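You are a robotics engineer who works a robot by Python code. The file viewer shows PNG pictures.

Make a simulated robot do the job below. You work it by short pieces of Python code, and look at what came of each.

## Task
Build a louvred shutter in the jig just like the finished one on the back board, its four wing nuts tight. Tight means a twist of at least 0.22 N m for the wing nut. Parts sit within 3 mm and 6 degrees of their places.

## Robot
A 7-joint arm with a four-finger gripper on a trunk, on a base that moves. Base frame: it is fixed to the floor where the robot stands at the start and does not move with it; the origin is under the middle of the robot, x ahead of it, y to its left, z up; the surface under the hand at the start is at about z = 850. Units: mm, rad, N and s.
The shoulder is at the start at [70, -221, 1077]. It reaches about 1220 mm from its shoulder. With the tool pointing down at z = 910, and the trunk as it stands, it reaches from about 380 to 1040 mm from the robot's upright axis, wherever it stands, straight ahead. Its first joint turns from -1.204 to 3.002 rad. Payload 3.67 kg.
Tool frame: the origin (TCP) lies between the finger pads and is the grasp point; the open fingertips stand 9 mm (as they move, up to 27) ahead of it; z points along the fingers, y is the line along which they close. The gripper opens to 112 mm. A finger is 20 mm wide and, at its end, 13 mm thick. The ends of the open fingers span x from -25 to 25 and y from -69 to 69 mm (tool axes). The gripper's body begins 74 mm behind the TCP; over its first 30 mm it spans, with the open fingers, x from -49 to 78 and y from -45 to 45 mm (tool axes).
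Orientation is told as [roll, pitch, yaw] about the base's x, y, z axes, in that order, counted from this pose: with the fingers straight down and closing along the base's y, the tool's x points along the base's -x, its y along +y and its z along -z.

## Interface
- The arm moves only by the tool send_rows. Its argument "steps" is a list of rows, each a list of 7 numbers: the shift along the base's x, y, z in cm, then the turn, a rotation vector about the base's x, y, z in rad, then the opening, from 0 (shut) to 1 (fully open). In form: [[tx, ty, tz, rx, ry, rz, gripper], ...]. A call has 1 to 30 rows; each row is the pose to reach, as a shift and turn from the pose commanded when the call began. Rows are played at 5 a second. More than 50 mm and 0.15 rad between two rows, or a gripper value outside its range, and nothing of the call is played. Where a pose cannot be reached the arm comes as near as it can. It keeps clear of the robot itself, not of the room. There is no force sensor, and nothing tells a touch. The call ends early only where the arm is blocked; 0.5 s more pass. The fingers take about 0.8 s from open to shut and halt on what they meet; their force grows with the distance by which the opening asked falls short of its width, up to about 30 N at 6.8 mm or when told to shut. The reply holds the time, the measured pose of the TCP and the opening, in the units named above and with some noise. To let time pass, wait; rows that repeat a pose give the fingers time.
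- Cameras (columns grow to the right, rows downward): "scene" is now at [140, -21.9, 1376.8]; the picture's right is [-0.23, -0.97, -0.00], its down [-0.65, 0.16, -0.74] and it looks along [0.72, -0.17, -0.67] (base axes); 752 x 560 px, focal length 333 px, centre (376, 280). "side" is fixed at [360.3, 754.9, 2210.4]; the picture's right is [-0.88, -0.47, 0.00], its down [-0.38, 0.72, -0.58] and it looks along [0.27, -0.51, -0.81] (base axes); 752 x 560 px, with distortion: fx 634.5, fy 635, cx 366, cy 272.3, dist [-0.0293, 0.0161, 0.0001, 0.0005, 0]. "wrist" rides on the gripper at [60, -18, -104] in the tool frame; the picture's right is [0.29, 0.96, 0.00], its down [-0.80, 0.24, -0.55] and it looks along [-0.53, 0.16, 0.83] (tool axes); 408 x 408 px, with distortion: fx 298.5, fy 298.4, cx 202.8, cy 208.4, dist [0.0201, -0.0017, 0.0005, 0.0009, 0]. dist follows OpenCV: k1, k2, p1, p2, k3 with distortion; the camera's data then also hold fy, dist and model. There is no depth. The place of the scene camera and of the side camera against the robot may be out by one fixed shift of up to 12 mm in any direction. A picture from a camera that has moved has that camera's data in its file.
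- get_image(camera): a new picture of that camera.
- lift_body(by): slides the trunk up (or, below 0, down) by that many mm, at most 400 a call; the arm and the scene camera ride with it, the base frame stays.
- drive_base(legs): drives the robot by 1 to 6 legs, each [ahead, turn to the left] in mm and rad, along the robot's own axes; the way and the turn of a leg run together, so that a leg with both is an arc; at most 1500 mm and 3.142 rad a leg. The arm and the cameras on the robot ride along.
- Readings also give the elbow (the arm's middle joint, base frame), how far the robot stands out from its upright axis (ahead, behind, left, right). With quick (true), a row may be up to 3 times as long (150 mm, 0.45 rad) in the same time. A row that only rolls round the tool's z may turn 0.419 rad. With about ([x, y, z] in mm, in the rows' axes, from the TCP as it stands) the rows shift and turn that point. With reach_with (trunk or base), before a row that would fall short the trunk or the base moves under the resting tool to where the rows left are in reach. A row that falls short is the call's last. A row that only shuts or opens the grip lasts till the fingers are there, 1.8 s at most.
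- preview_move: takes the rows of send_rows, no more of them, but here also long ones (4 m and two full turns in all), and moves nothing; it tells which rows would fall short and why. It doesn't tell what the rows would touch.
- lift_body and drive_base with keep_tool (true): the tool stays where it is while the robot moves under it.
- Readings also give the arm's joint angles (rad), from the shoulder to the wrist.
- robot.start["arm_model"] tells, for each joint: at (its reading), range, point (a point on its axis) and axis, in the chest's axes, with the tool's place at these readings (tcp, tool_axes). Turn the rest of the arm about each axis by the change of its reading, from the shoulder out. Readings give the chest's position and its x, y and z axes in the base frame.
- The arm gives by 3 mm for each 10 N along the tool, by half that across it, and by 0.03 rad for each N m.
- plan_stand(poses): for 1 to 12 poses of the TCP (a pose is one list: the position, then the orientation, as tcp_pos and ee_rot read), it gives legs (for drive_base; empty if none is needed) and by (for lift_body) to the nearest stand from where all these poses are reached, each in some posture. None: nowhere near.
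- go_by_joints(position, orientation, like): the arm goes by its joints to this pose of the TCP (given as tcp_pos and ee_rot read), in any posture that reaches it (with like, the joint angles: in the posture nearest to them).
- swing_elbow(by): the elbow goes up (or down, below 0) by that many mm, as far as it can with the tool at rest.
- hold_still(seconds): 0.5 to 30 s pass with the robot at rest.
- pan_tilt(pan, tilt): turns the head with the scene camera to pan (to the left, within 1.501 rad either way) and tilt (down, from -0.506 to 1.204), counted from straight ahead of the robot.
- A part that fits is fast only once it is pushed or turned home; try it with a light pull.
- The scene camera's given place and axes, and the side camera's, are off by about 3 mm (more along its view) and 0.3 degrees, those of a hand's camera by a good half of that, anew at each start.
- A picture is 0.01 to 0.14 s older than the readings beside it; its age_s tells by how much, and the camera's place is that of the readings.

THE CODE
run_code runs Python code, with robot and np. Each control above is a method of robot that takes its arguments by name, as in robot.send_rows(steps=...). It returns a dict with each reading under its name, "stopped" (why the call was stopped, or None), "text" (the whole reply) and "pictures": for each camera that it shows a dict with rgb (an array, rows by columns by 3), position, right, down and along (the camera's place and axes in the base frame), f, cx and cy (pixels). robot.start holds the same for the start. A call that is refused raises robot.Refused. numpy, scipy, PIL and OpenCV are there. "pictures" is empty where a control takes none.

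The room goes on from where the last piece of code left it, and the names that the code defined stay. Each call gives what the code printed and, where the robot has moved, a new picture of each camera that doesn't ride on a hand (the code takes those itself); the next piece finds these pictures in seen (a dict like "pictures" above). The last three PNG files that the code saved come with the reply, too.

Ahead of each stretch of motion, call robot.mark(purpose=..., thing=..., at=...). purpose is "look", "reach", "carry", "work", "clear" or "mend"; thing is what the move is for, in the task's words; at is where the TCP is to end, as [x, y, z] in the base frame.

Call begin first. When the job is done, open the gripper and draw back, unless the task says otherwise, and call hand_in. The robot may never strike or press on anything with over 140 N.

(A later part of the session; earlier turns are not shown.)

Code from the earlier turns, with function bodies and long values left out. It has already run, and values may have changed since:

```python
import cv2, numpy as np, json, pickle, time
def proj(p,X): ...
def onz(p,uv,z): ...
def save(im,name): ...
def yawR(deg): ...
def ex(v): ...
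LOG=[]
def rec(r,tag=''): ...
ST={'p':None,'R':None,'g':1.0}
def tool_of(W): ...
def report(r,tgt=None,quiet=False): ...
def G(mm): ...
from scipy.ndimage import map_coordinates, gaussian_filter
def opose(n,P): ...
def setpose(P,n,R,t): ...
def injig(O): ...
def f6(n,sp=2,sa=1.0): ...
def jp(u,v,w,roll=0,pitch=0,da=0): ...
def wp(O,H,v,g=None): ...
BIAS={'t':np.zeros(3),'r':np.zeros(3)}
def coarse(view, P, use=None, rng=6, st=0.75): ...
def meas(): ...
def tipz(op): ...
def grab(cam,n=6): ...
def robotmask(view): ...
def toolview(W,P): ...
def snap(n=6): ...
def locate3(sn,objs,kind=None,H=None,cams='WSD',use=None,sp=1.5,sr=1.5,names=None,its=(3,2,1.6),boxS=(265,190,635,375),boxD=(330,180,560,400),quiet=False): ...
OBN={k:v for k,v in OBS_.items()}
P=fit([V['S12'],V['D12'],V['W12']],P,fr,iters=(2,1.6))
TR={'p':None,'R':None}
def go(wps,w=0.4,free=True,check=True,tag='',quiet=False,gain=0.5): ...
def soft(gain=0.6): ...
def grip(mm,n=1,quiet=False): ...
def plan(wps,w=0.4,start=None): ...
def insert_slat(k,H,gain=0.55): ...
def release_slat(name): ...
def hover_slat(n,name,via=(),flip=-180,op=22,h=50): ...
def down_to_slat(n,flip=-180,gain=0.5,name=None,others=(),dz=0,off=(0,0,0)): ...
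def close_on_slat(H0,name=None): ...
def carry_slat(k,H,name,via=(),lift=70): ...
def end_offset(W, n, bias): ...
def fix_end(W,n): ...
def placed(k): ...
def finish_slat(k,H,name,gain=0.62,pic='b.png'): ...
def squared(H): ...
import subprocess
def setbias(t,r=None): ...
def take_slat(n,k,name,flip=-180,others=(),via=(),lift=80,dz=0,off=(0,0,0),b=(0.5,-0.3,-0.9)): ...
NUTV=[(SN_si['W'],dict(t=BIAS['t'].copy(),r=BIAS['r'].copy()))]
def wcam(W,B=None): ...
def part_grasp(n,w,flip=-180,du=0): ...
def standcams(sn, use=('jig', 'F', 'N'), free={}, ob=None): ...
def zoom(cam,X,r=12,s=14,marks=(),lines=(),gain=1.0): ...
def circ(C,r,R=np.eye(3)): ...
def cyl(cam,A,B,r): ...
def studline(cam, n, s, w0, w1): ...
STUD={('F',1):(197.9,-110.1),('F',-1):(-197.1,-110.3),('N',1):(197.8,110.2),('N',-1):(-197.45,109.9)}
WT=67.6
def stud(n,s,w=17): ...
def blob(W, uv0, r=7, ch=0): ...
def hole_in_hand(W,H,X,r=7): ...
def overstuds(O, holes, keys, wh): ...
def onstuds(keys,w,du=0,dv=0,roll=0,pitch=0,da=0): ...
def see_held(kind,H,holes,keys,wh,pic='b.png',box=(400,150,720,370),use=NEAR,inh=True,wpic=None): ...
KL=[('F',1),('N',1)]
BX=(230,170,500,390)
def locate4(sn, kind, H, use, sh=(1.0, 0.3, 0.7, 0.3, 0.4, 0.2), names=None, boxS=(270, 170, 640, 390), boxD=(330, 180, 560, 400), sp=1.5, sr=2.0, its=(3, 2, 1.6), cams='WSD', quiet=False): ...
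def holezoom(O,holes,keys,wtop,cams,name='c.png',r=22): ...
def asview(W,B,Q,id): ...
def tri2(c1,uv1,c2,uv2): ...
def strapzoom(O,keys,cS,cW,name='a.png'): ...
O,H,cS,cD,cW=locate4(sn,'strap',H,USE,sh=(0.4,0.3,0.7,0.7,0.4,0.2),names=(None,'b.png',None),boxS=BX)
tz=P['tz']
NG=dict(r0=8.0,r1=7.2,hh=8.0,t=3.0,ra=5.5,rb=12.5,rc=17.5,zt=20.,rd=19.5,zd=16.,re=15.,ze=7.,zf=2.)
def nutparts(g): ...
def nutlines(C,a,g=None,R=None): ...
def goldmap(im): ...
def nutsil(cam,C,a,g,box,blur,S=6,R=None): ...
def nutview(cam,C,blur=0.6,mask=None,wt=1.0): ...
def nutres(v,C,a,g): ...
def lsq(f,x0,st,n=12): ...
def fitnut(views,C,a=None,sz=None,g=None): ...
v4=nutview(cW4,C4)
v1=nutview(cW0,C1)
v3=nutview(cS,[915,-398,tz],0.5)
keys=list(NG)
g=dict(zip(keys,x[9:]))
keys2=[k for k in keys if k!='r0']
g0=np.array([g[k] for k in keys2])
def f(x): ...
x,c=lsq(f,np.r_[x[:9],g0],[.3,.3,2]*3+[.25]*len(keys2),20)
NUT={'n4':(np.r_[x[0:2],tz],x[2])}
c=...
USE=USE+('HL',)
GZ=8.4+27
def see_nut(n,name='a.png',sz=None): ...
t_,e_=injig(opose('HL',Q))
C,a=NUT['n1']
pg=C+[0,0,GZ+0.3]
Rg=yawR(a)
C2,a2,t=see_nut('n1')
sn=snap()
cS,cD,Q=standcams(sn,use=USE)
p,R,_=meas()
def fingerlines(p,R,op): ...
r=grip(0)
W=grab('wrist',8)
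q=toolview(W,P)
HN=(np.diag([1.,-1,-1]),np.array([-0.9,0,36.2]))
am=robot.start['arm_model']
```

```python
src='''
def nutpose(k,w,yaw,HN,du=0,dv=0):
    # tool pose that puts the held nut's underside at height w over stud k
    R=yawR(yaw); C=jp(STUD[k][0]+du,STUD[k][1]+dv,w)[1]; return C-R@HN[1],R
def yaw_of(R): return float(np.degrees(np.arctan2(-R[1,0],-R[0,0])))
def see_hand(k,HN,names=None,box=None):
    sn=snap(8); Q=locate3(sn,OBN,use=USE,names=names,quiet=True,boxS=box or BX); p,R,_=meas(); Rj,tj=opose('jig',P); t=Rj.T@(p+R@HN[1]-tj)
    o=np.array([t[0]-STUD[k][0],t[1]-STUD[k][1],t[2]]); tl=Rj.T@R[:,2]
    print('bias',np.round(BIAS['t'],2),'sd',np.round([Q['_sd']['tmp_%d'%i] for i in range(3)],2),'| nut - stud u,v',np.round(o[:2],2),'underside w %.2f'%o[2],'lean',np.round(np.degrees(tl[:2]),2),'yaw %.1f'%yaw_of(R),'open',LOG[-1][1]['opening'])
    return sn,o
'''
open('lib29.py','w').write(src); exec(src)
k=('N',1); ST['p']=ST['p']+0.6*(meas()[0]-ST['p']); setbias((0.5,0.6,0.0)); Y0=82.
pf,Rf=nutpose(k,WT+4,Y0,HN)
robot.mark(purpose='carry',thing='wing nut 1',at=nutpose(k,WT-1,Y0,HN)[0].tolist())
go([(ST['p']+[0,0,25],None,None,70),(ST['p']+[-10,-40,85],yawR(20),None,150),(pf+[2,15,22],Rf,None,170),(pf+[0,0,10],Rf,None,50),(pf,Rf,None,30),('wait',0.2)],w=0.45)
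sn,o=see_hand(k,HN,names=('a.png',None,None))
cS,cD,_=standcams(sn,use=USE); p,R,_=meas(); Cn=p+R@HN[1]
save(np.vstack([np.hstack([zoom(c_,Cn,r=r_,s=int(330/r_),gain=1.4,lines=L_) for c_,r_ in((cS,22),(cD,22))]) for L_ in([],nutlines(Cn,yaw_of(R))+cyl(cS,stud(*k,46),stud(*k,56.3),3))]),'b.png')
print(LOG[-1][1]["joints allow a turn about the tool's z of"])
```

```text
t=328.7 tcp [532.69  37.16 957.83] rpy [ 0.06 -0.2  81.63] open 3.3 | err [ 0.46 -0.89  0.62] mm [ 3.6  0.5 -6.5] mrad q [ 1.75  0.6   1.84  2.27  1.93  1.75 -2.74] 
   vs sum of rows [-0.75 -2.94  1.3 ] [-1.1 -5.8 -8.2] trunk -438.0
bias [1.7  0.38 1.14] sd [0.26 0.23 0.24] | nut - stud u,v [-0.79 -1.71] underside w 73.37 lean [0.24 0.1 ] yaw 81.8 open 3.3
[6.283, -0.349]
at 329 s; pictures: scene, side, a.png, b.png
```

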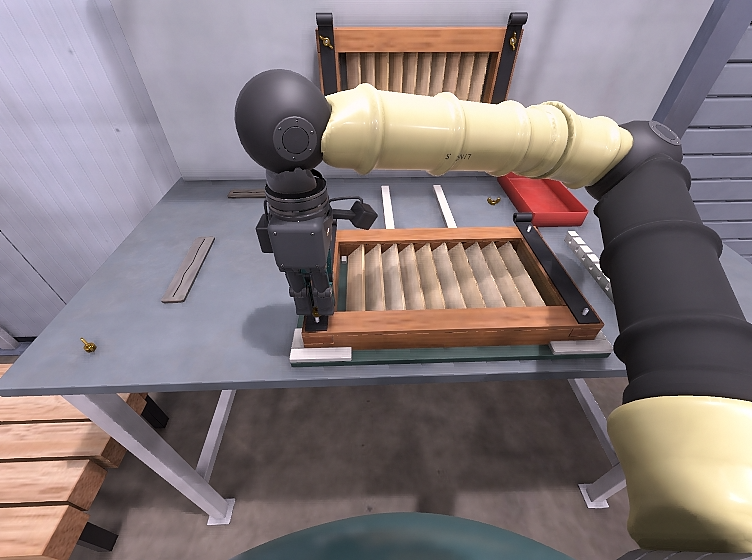

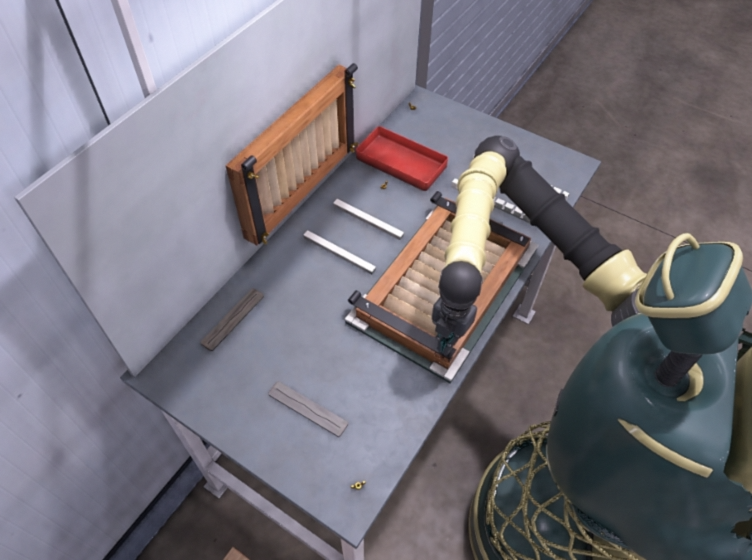

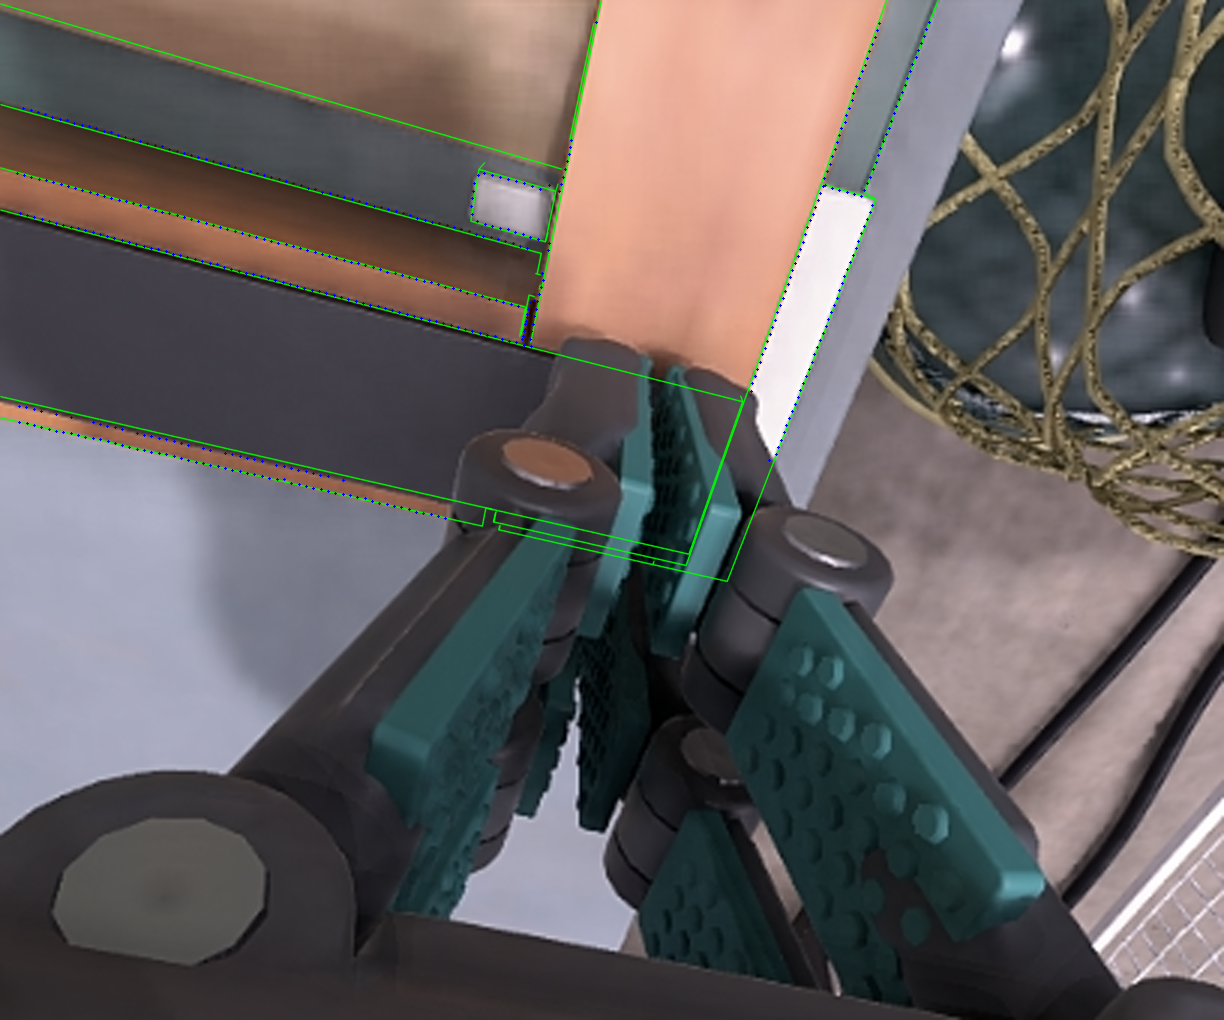

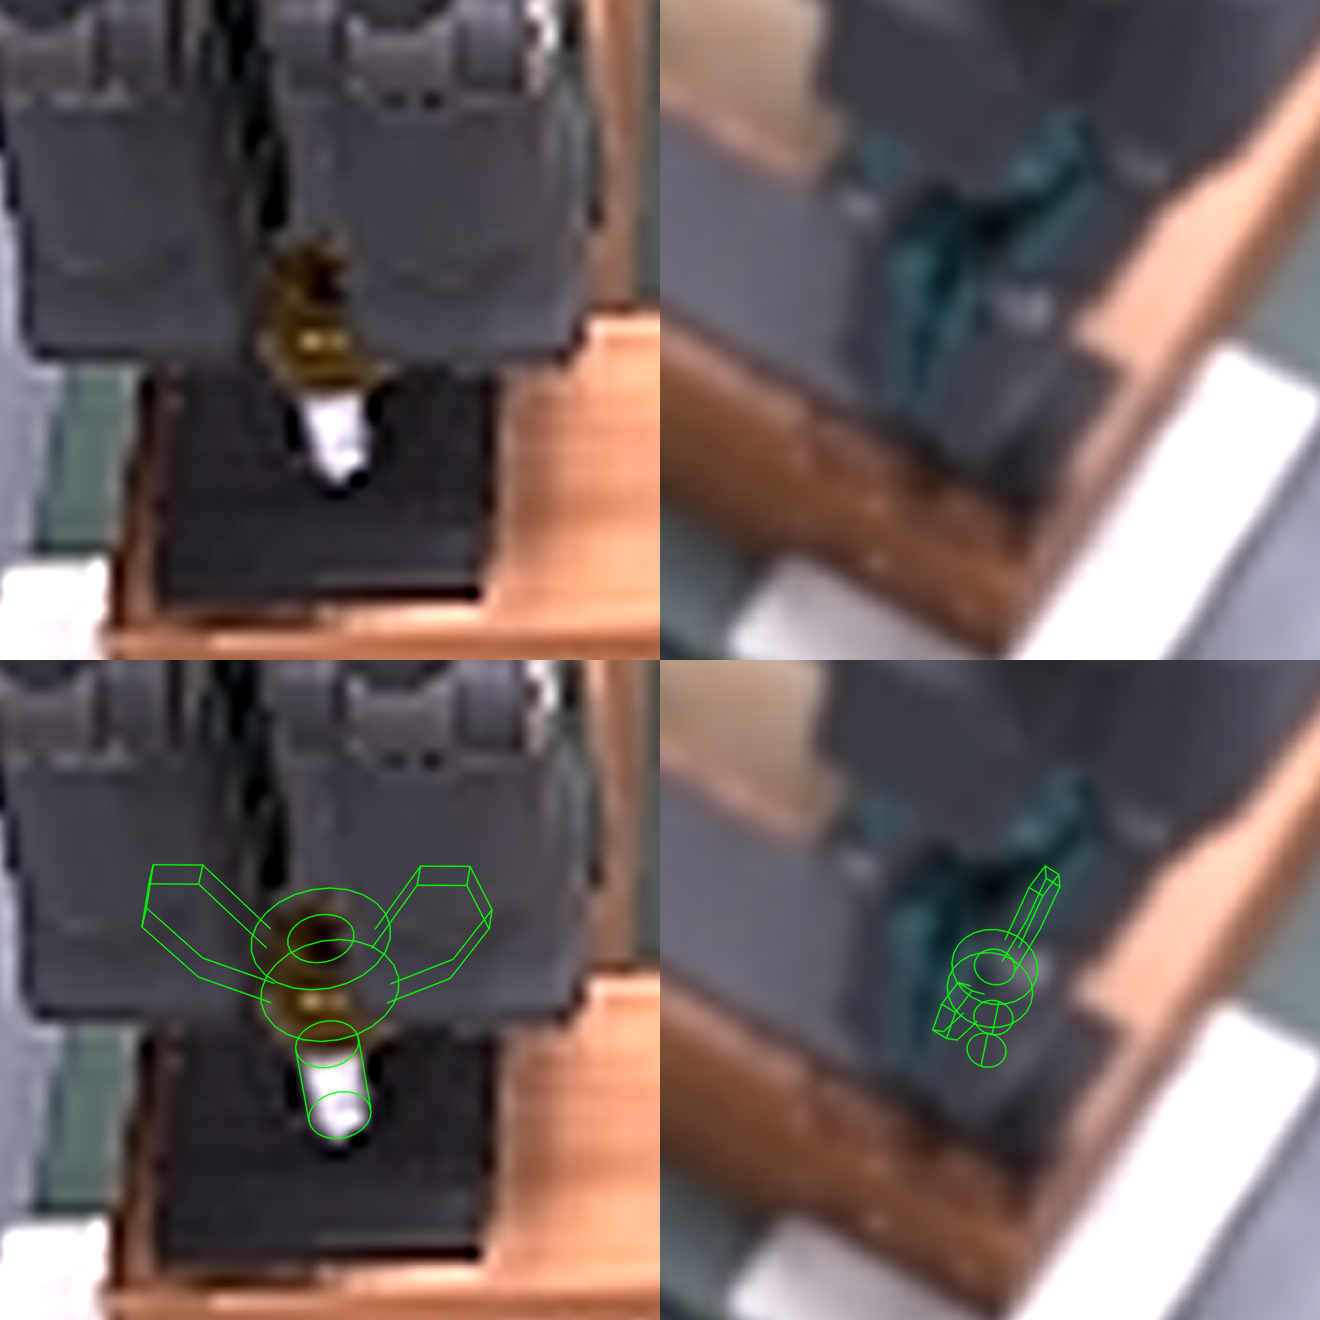

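```python
soft(0.8); Y0=84.
go([(*nutpose(k,WT+3,Y0,HN,dv=-0.2),None,10),(*nutpose(k,WT-2.2,Y0,HN,dv=-0.2),None,12),('wait',0.1)],w=0.1)
sn,o=see_hand(k,HN)
def nutpic(sn,k,HN,name='b.png',r=18):
    cS,cD,_=standcams(sn,use=USE); p,R,_=meas(); Cn=p+R@HN[1]; X=stud(*k,54)
    save(np.hstack([zoom(cS,X,r=r,s=int(330/r),gain=1.5,lines=L_) for L_ in([],nutlines(Cn,yaw_of(R))+cyl(cS,stud(*k,46),stud(*k,56.3),3))]),name)
nutpic(sn,k,HN)
```

```text
t=329.9 tcp [534.35  38.46 952.04] rpy [ 0.06 -0.12 84.29] open 3.3 | err [1.88 0.43 1.03] mm [2.3 0.8 5. ] mrad q [ 1.74  0.59  1.83  2.27  1.92  1.75 -2.78] 
   vs sum of rows [ 0.81 -2.29  1.97] [ 0.6 -5.2 -2.4] trunk -438.0
bias [ 1.73 -0.92  5.52] sd [0.27 0.23 0.3 ] | nut - stud u,v [-0.55 -2.1 ] underside w 70.81 lean [0.19 0.13] yaw 84.0 open 3.3
at 330 s; pictures: scene, side, b.png
```

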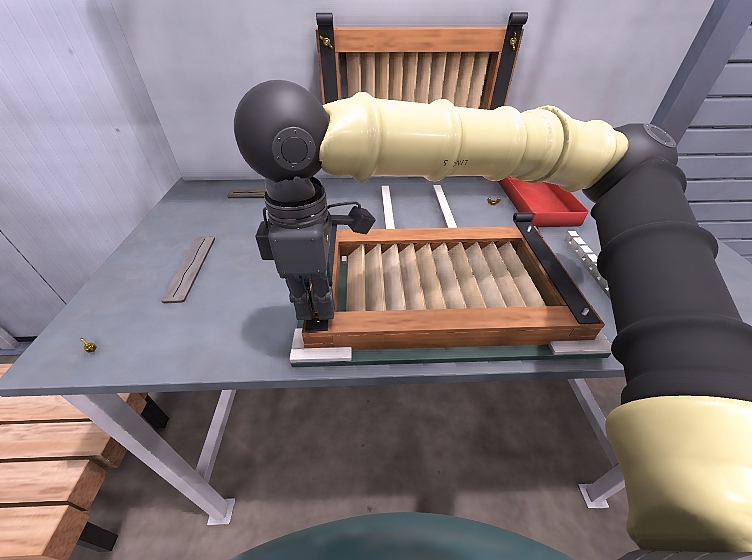

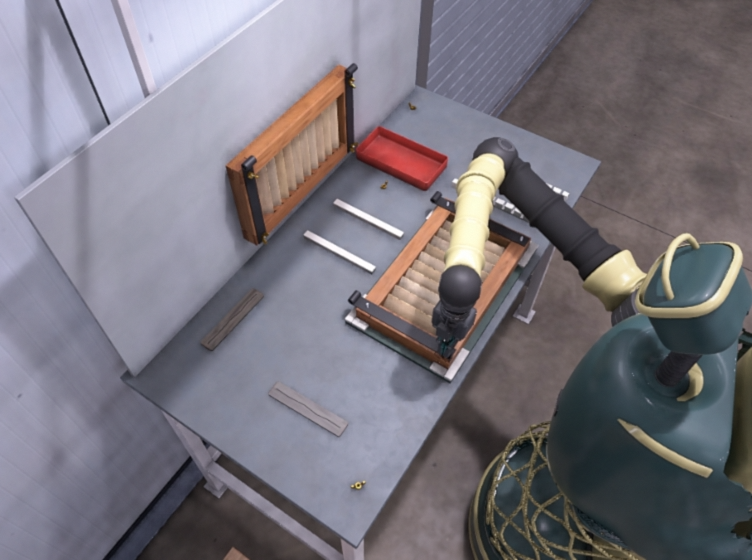

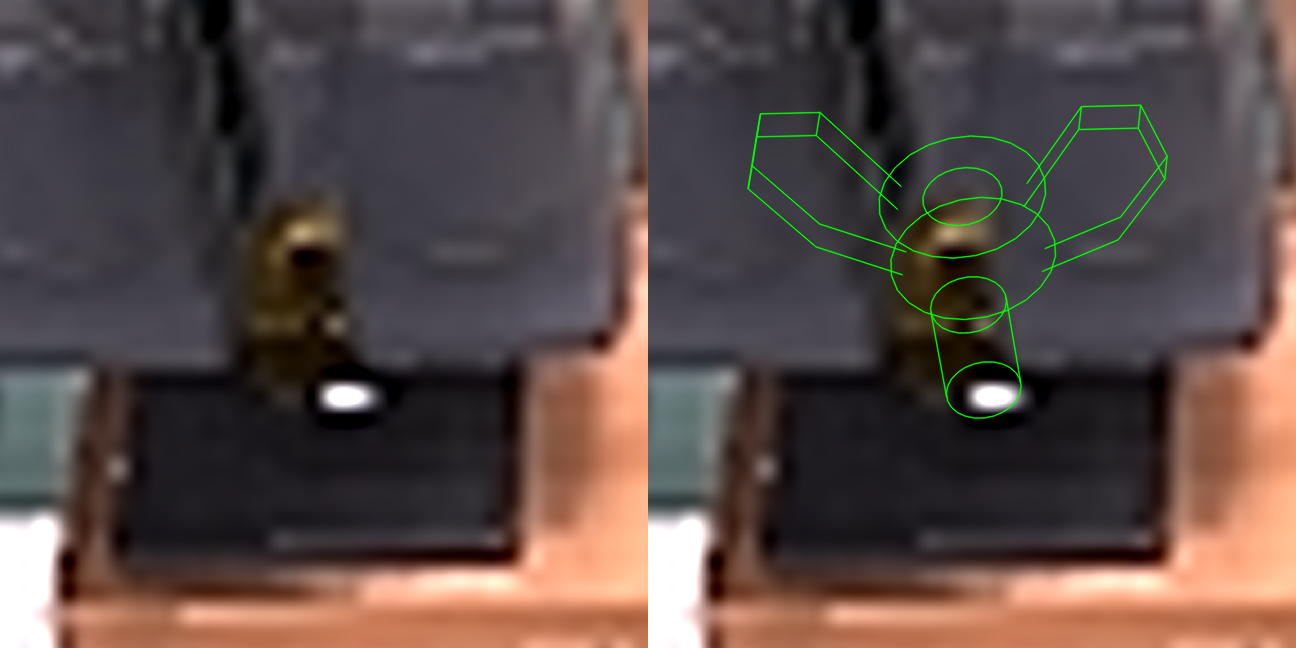

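```python
sn['S']=grab('scene',16); SN_n1=sn
BIAS['t']=np.array([1.7,0.4,1.1]); BIAS['r']=np.zeros(3)
Q=locate3(sn,OBN,use=USE,names=('a.png',None,None),its=(2,1.6))
nutpic(sn,k,HN,r=15)
```

```text
located: bias [1.77 0.05 0.44] mrad [ 0.2 -0.1  2.4] n [318, 740, 288] sd [0.25 0.24 0.32 1.42 1.33 1.07]
at 330 s; pictures: a.png, b.png
```

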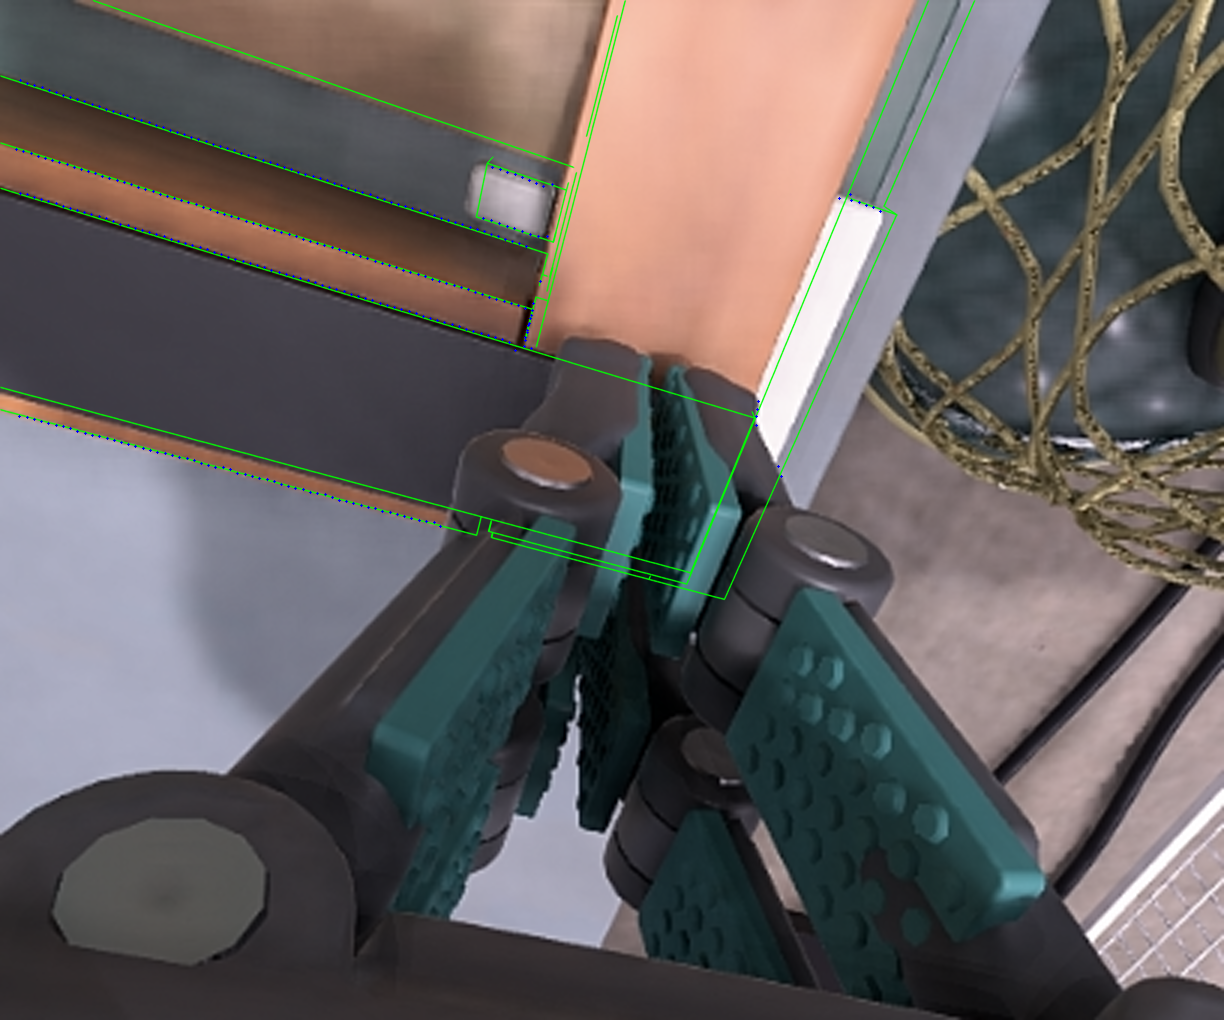

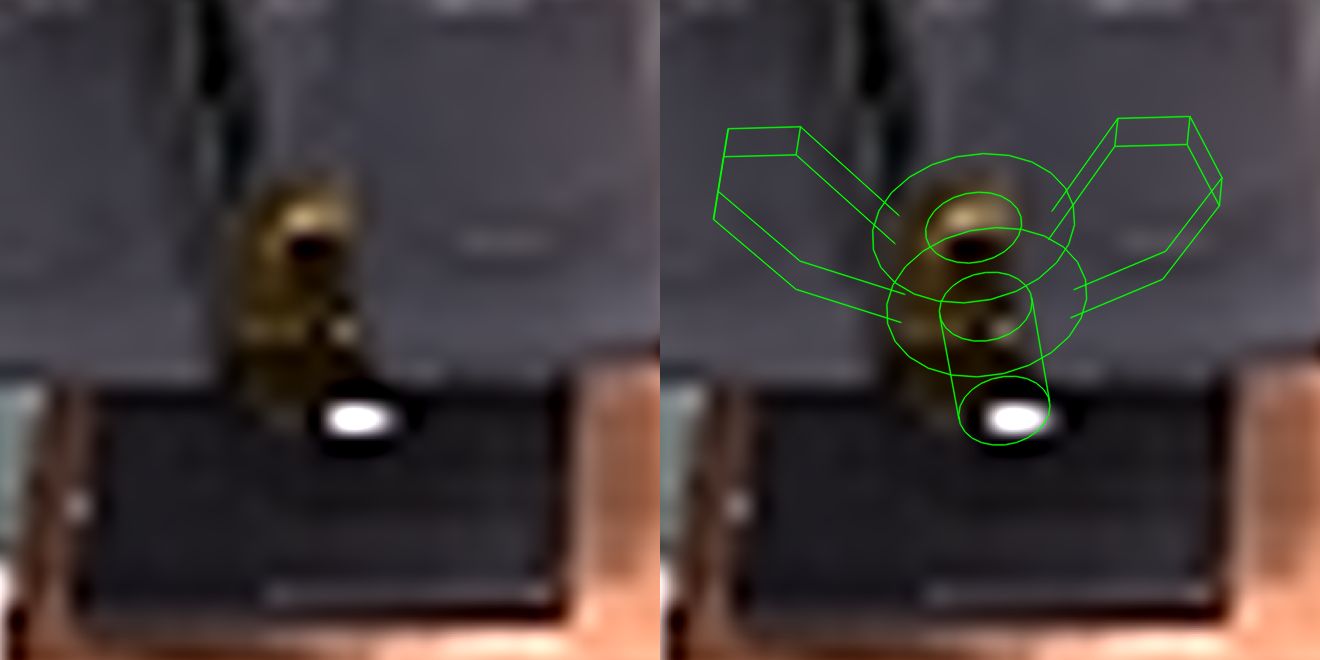

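```python
src='''
def true_hand(sn,names=None,box=None,rng=3.75,use=None):
    use=use or USE; W=sn['W']; p,R=tool_of(W); Q=dict(P); v=dict(p=W,k='W',objs=OBN,id='tmp'); d=BIAS['t'].copy()
    for i in range(3): Q['tmp_%d'%i]=(R.T@d)[i]; Q['tmp_%d'%(i+3)]=0
    BIAS['t']=d-coarse(v,Q,use,rng)
    return locate3(sn,OBN,use=use,names=names,quiet=True,boxS=box or BX,its=(2.5,2,1.6))
def see_hand(k,HN,names=None,box=None,sn=None):
    sn=sn or snap(8); Q=true_hand(sn,names,box); p,R,_=meas(); Rj,tj=opose('jig',P); t=Rj.T@(p+R@HN[1]-tj)
    o=np.array([t[0]-STUD[k][0],t[1]-STUD[k][1],t[2]]); tl=Rj.T@R[:,2]
    print('bias',np.round(BIAS['t'],2),'sd',np.round([Q['_sd']['tmp_%d'%i] for i in range(3)],2),'| nut - stud u,v',np.round(o[:2],2),'underside w %.2f'%o[2],'lean',np.round(np.degrees(tl[:2]),2),'yaw %.1f'%yaw_of(R),'open',LOG[-1][1]['opening'])
    return sn,o
'''
open('lib30.py','w').write(src); exec(src)
BIAS['t']=np.array([1.7,0.4,1.1]); sn,o=see_hand(k,HN,names=('a.png',None,None),sn=sn); nutpic(sn,k,HN,r=15); print(ST['p'],meas()[0])
```

```text
bias [0.27 0.07 1.03] sd [0.24 0.23 0.23] | nut - stud u,v [ 0.22 -0.55] underside w 66.32 lean [0.08 0.12] yaw 84.2 open 3.3
[532.47  38.03 951.01] [532.91  38.15 951.93]
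at 330 s; pictures: a.png, b.png
```

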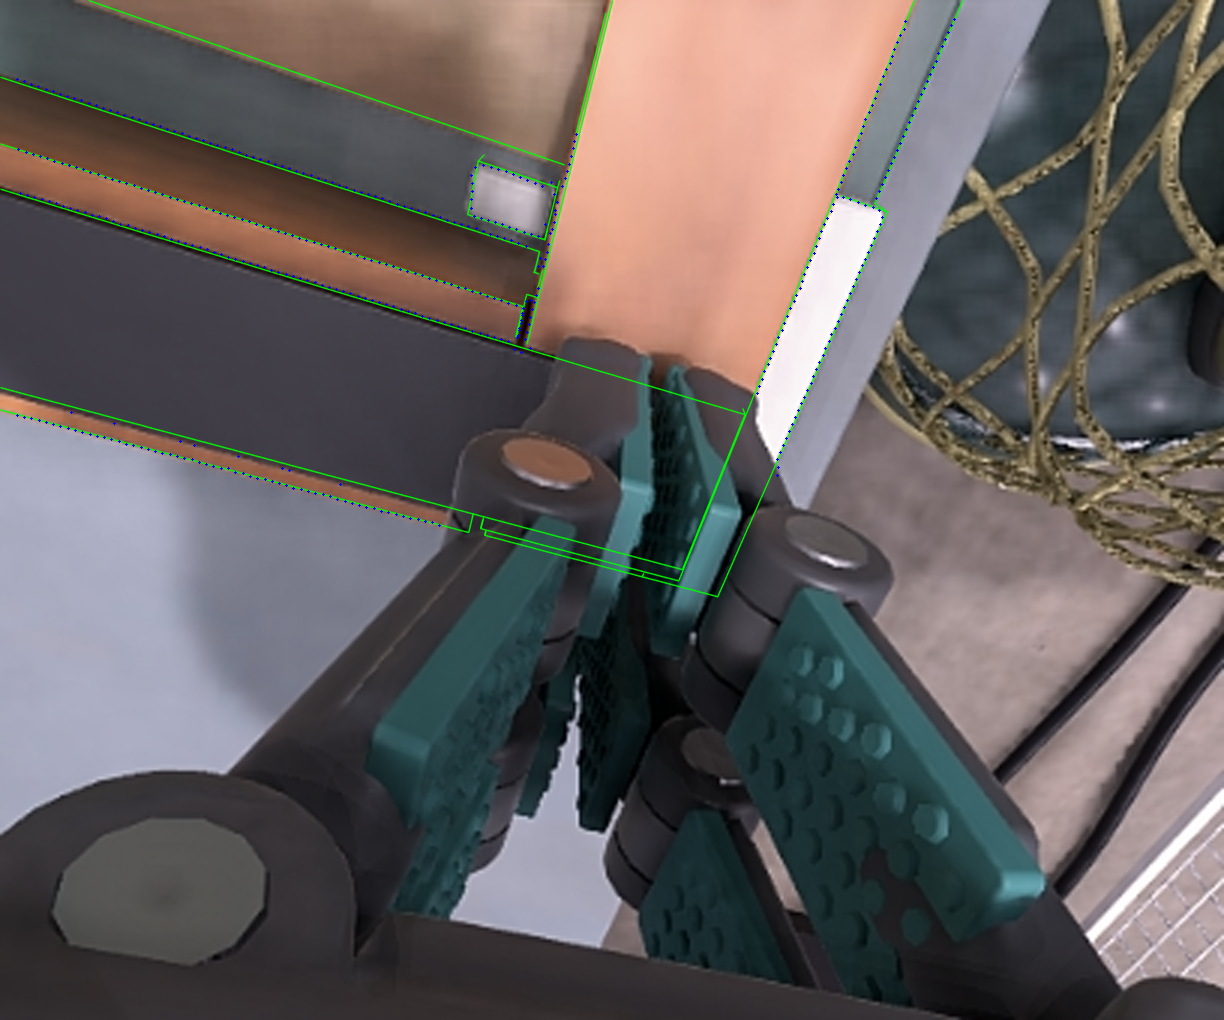

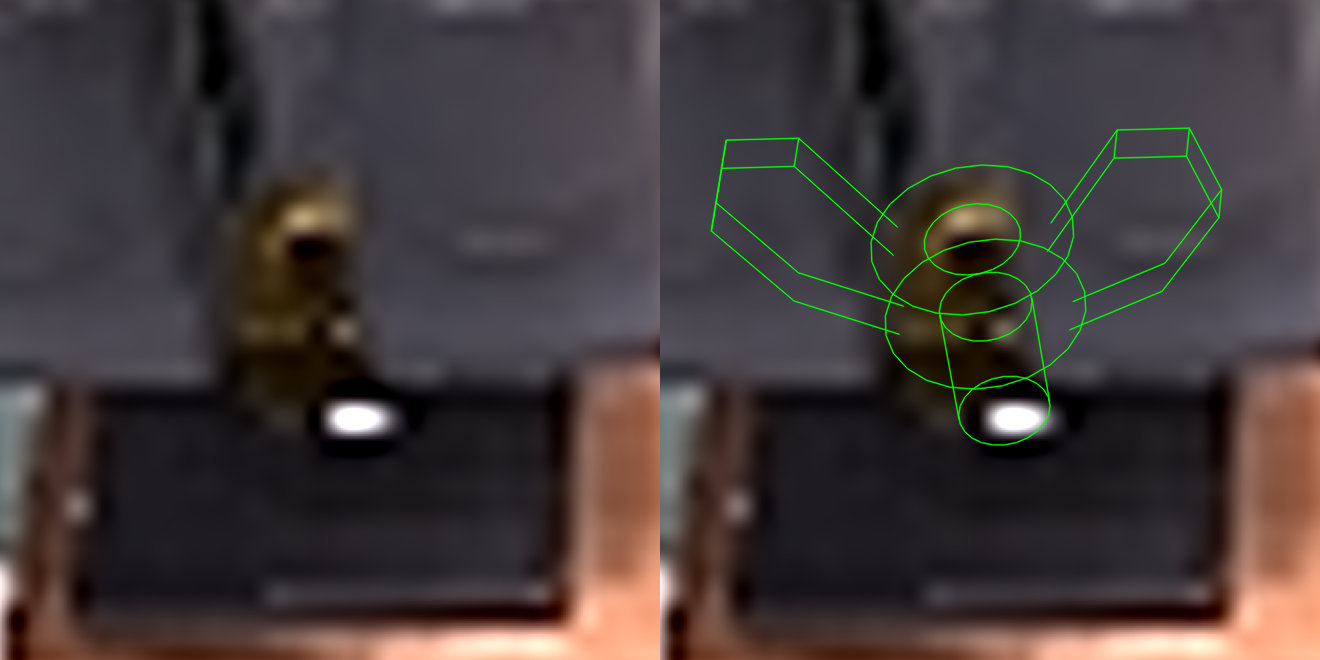

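```python
src='''
def spin_rows(deg,dz=0,HNt=(0,0,0),g=None,step=0.36,shift=(0,0,0),zprof=None):
    # rows that roll the hand about the upright line through the nut; deg<0 is clockwise
    A=np.radians(deg); n=int(np.ceil(abs(A)/step+1)) if abs(A)>step*0.6 else 1
    w=np.ones(n); 
    if n>2: w[0]=w[-1]=0.5
    s=np.cumsum(w)/w.sum(); off=ST['R']@np.array([HNt[0],HNt[1],0.]); ax=-ST['R'][:,2]; rows=[]
    for i,f in enumerate(s):
        r=ax*A*f; d=off-ex(r)@off+np.array([0,0,dz*f+(zprof(f) if zprof else 0)])+np.array(shift,float)*min(1,(i+1)/3)
        rows.append(np.r_[d/10,r,ST['g'] if g is None else g])
    return np.array(rows)
def play(rows,tag='',quiet=False):
    r=rec(robot.send_rows(steps=np.asarray(rows).tolist()),tag); q=rows[-1]
    ST['p']=ST['p']+np.array(q[:3])*10; ST['R']=ex(np.array(q[3:6]))@ST['R']; ST['g']=float(q[6]); ST['r']=r
    if TR['p'] is not None: TR['p']=TR['p']+np.array(q[:3])*10; TR['R']=ex(np.array(q[3:6]))@TR['R']
    report(r,(ST['p'],ST['R']),quiet)
    if r['stopped']: print(r['text']); raise RuntimeError('stopped')
    return r
'''
open('lib31.py','w').write(src); exec(src)
HN=(HN[0],np.array([-1.3,0,37.7]))
robot.mark(purpose='work',thing='wing nut 1',at=(ST['p']+[0,0,-9]).tolist())
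rows=spin_rows(-322,dz=-1.5,HNt=HN[1],step=0.32,shift=(-0.3,-0.2,-0.6))
print(robot.preview_move(steps=rows.tolist())['text'][:300])
r=play(rows)
sn,o=see_hand(k,HN,names=('a.png',None,None)); nutpic(sn,k,HN,r=15)
```

```text
every row is in reach
t=334.0 tcp [532.35  38.69 949.29] rpy [  0.25  -0.16 121.98] open 3.3 | err [-0.64  0.67  0.38] mm [ 0.1  5.2 -0.4] mrad q [2.47 0.52 1.08 2.27 2.21 1.15 2.53] 
bias [0.94 0.17 0.35] sd [0.22 0.24 0.23] | nut - stud u,v [0.89 0.35] underside w 61.51 lean [-0.08  0.36] yaw 122.0 open 3.3
at 334 s; pictures: scene, side, a.png, b.png
```

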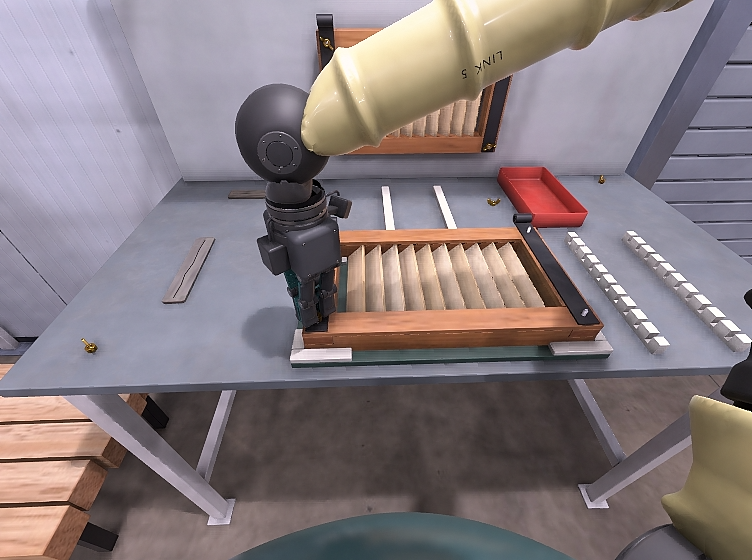

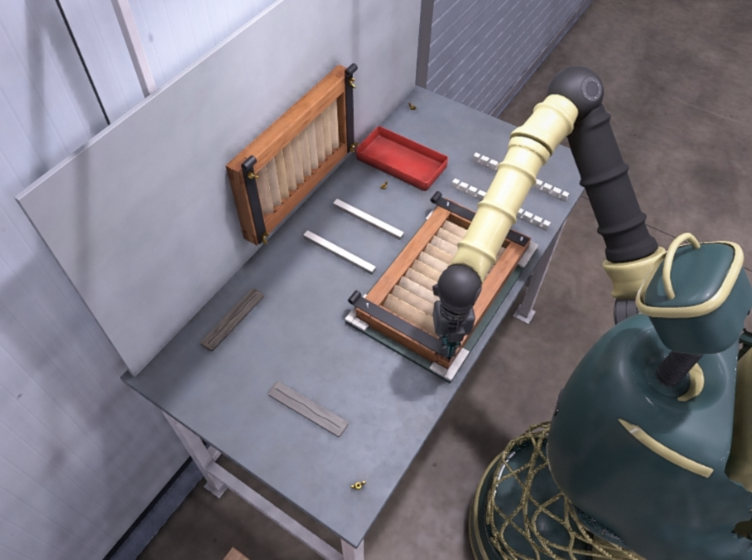

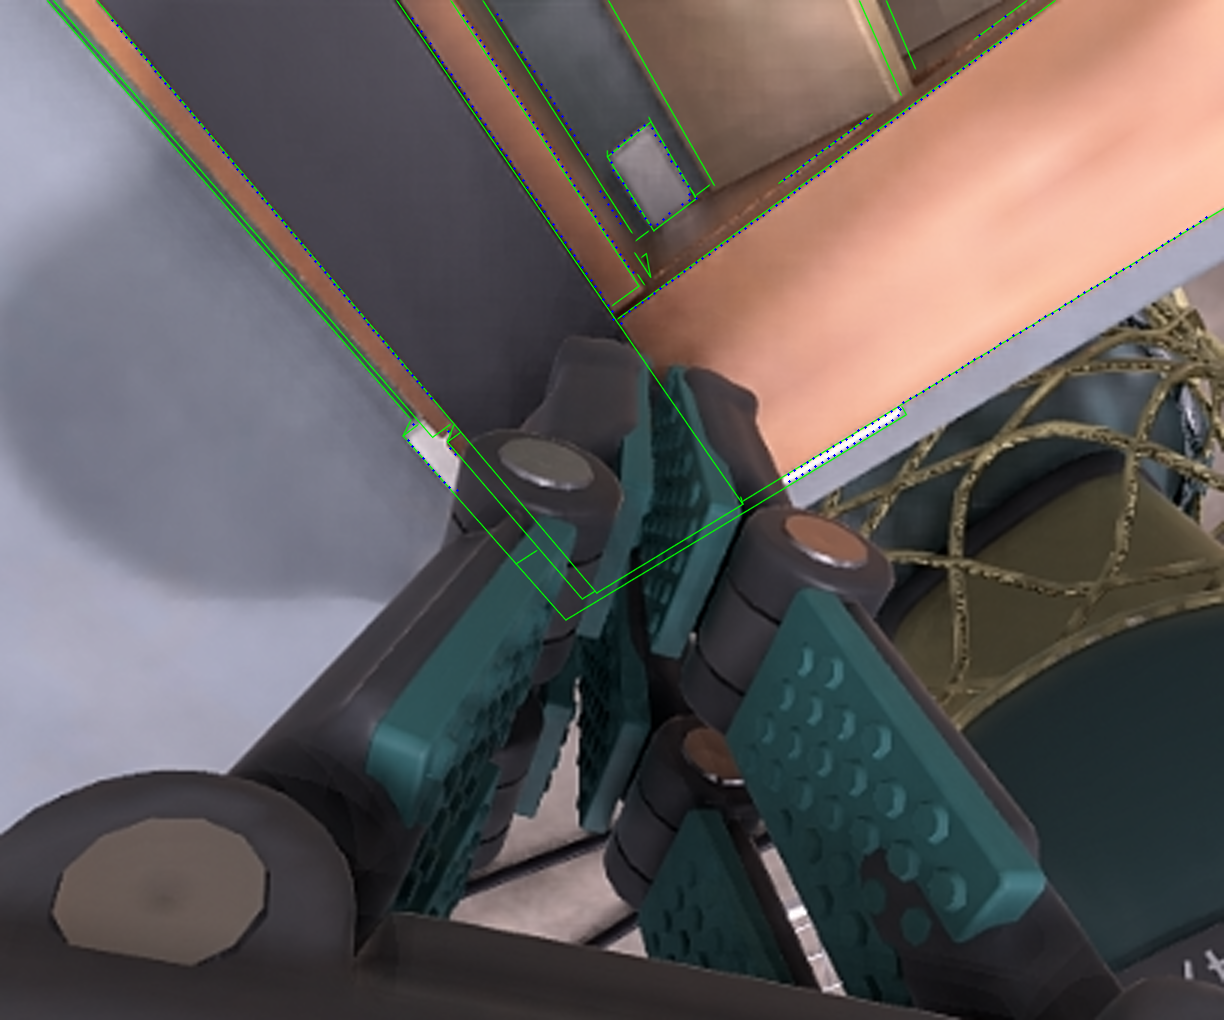

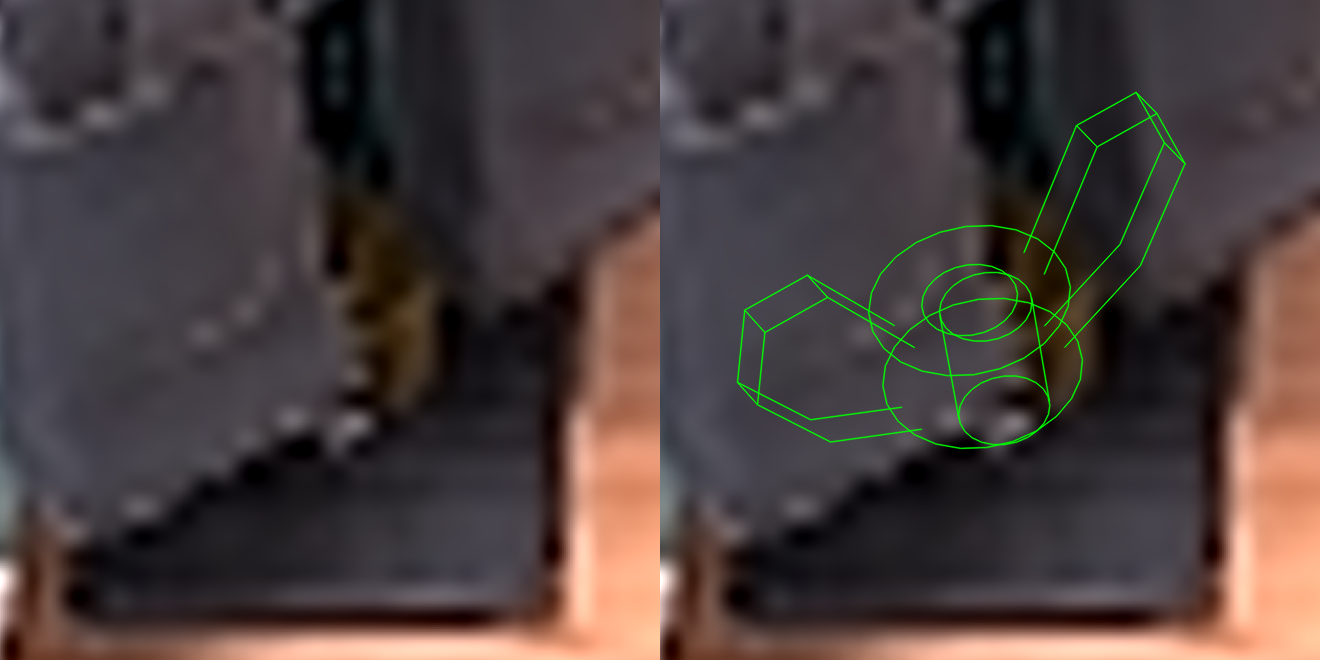

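```python
r=grip(38)
sn,o=see_hand(k,HN); W=sn['W']; c=wcam(W); cS,cD,_=standcams(sn,use=USE); p,R,_=meas()
C=stud(*k,64-11.3)
save(np.hstack([zoom(c,C+[0,0,8],r=55,s=6,gain=1.3),zoom(c,C+[0,0,8],r=55,s=6,gain=1.3,lines=nutlines(C,yaw_of(R))+cyl(c,stud(*k,46),stud(*k,56.3),3))]),'a.png')
save(np.hstack([zoom(cS,C+[0,0,5],r=15,s=22,gain=1.5),zoom(cS,C+[0,0,5],r=15,s=22,gain=1.5,lines=nutlines(C,yaw_of(R))+cyl(cS,stud(*k,46),stud(*k,56.3),3))]),'b.png')
```

```text
t=334.6 tcp [533.38  38.05 947.92] rpy [  0.07  -0.06 121.93] open 38.1 q [2.47 0.52 1.08 2.28 2.21 1.15 2.53] 
bias [ 0.48  0.42 -0.25] sd [0.21 0.23 0.22] | nut - stud u,v [0.49 0.23] underside w 60.21 lean [0.08 0.08] yaw 121.9 open 38.1
at 335 s; pictures: scene, side, a.png, b.png
```

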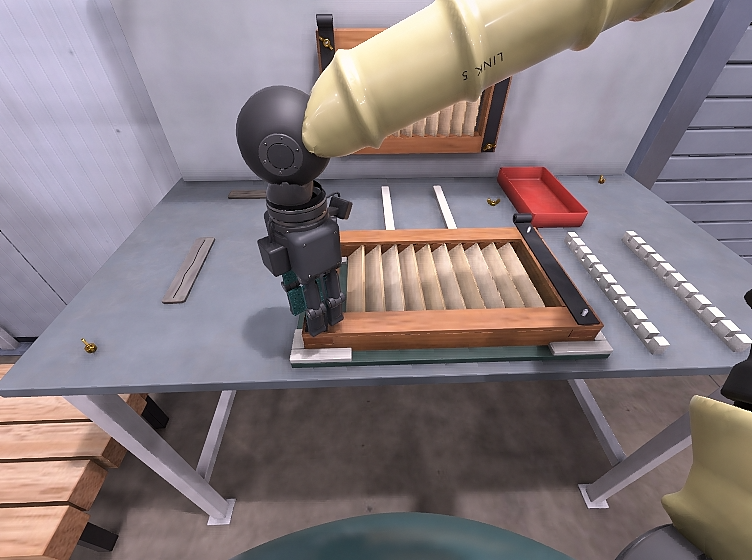

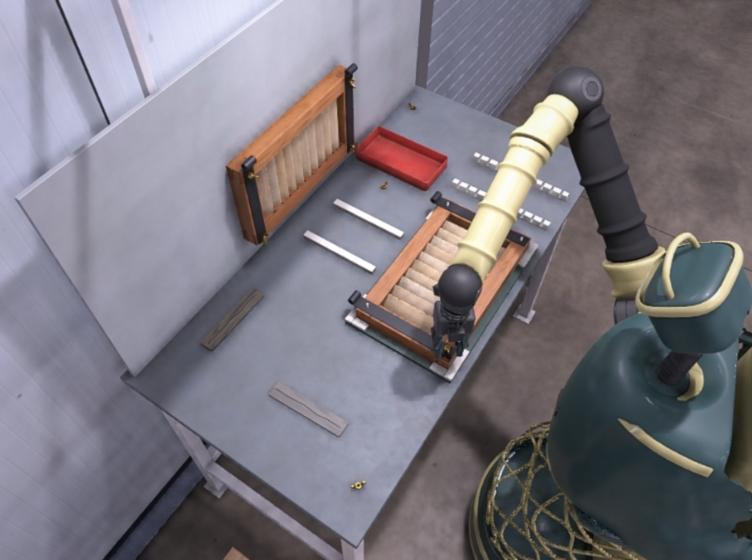

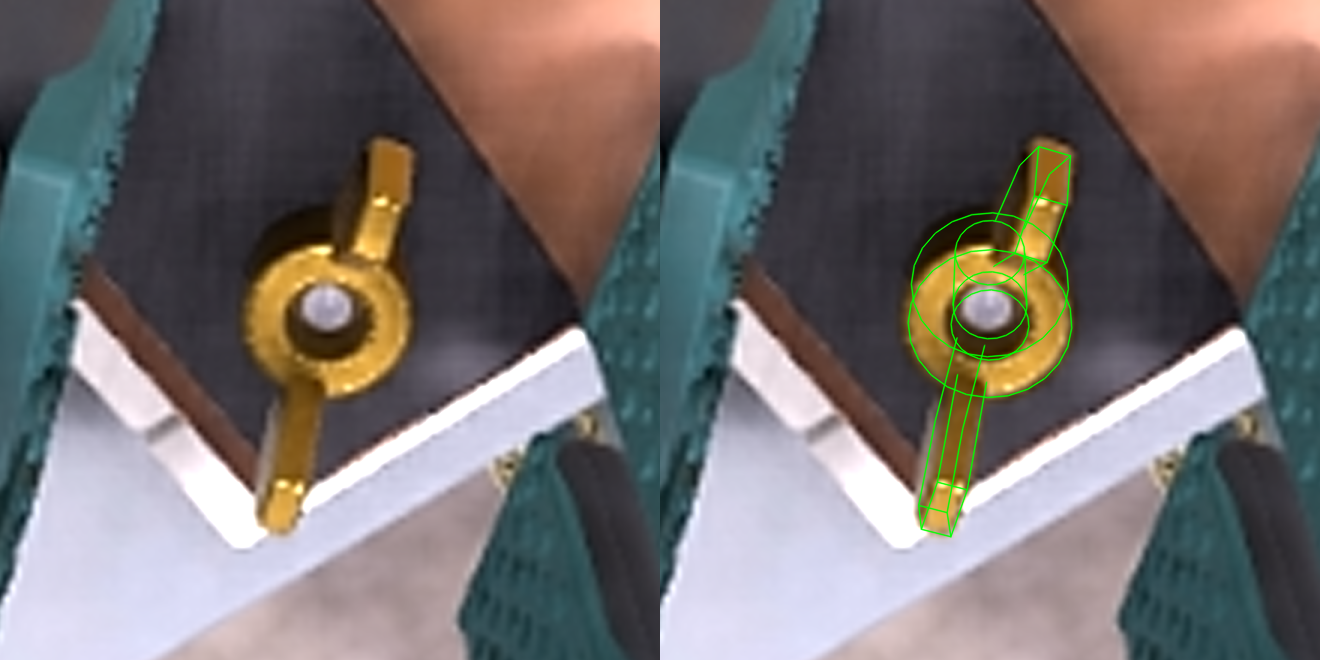

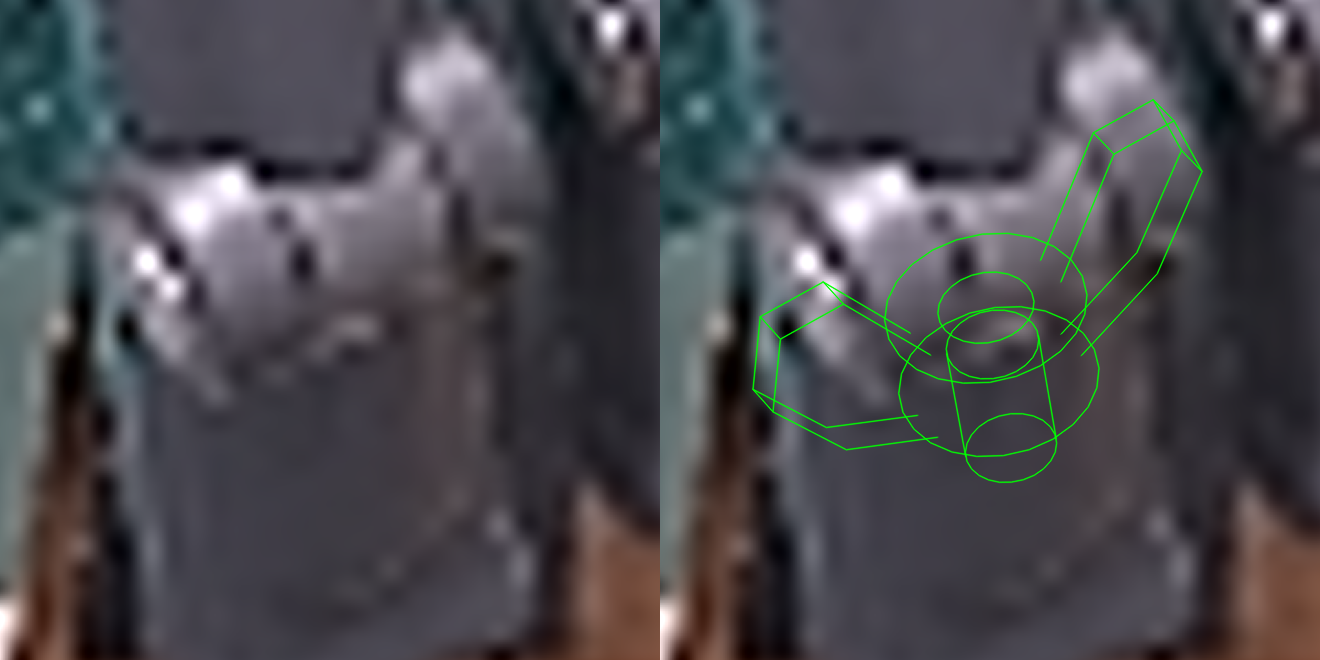

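```python
src='''
def gold2(im):
    im=im.astype(np.float32); return np.clip(((im[...,1]-im[...,2])/(im[...,1]+im[...,2]+8)-0.14)/0.26,0,1)
def gauge(k,W=None,name='a.png',w0=62,a0=None):
    # height of the nut's hub against the stud's tip, and the wings' angle, from the wrist picture
    W=W or grab('wrist',8); c=wcam(W); T=stud(*k,56.3); im=W['rgb'].astype(float); u0=np.ravel(proj(c,T[None]))
    x0,y0=int(round(u0[0])),int(round(u0[1])); yy,xx=np.mgrid[y0-10:y0+11,x0-10:x0+11]; p,R,_=meas()
    a0=yaw_of(R) if a0 is None else a0; m=robotmask(dict(p=W,k='W',held=True))
    def view(C):
        v=nutview(c,C,0.6,m); b=v['box']; g=gold2(W['rgb'][b[1]:b[3],b[0]:b[2]]); v['gm']=gaussian_filter(g,0.5)
        hm=np.zeros(g.shape,np.uint8); cv2.fillConvexPoly(hm,np.round(proj(c,circ(C+[0,0,NG['hh']],4.6))-b[:2]).astype(np.int32),1); v['w']=v['w']*(1-hm); return v
    C=np.r_[T[:2],P['tz']+w0]
    for it in range(2): C,a0,cost=fitnut([view(C)],C,a0)
    # the stud's flat end: a grey disc inside the hub
    hub=np.ravel(proj(c,(C+[0,0,NG['hh']])[None])); yy,xx=np.mgrid[int(hub[1])-12:int(hub[1])+13,int(hub[0])-12:int(hub[0])+13]
    B=gaussian_filter(im[...,2],0.5)[yy,xx]; near=np.hypot(xx-hub[0],yy-hub[1])<9.5; hi=np.percentile(B[near],93); lo=np.percentile(B[near],15)
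    wt=np.clip((B-(lo+0.35*(hi-lo)))/(0.3*(hi-lo)),0,1)*near; tip=np.array([(wt*xx).sum(),(wt*yy).sum()])/wt.sum()
    ht=C[2]+NG['hh']; up=np.ravel(proj(c,(C+[0,0,NG['hh']+1])[None]))-hub; d=(tip-hub)@up/(up@up); side=np.cross(np.r_[up,0],np.r_[tip-hub,0])[2]/np.linalg.norm(up)
    Cz=np.ravel(onz(c,hub,T[2]-d)); t=R.T@(Cz-p)
    print('tip %.2f mm over the hub top (sideways %.1f px, area %.0f) | wings %.1f, hand %.1f | hub top in tool'%(d,side,wt.sum(),a0%180,yaw_of(R)%180),np.round(t,1),'cost %.0f'%cost)
    if name:
        o=zoom(c,C+[0,0,NG['hh']],r=45,s=7,gain=1.2); o2=zoom(c,C+[0,0,NG['hh']],r=45,s=7,gain=1.2,lines=nutlines(C,a0)); q_=(tip-hub+45)*7-.5; cv2.circle(o2,(int(q_[0]),int(q_[1])),3,(255,0,0),-1); save(np.hstack([o,o2]),name)
    return dict(d=d,a=a0,hub=Cz,t=t,W=W)
'''
open('lib32.py','w').write(src); exec(src)
g1=gauge(k,sn['W'],'b.png',w0=63)
p,R,_=meas(); sh=np.r_[g1['hub'][:2],0]-np.r_[p[:2],0]; print('shift',sh)
play(spin_rows(332,shift=sh*0.8,g=G(42),step=0.40))
sn,o=see_hand(k,(None,np.array([0,0,27.]))); g2=gauge(k,sn['W'],'a.png',w0=63,a0=g1['a'])
```

```text
tip -3.42 mm over the hub top (sideways 0.3 px, area 59) | wings 122.3, hand 121.9 | hub top in tool [-0.7  0.1 26.9] cost 50
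shift [-0.49  0.58  0.  ]
t=338.2 tcp [532.87  38.67 946.69] rpy [ 0.53 -0.26 94.29] open 42.0 | err [ 0.27  0.18 -2.22] mm [3.8 9.6 5.1] mrad q [ 1.71  0.59  1.85  2.28  1.9   1.76 -2.95] 
bias [1.26 0.51 1.32] sd [0.21 0.2  0.22] | nut - stud u,v [ 0.01 -1.07] underside w 71.86 lean [0.15 0.5 ] yaw 94.3 open 42.0
tip -3.41 mm over the hub top (sideways 0.8 px, area 105) | wings 122.3, hand 94.3 | hub top in tool [-1.   0.5 27.9] cost 38
at 338 s; pictures: scene, side, b.png, a.png
```

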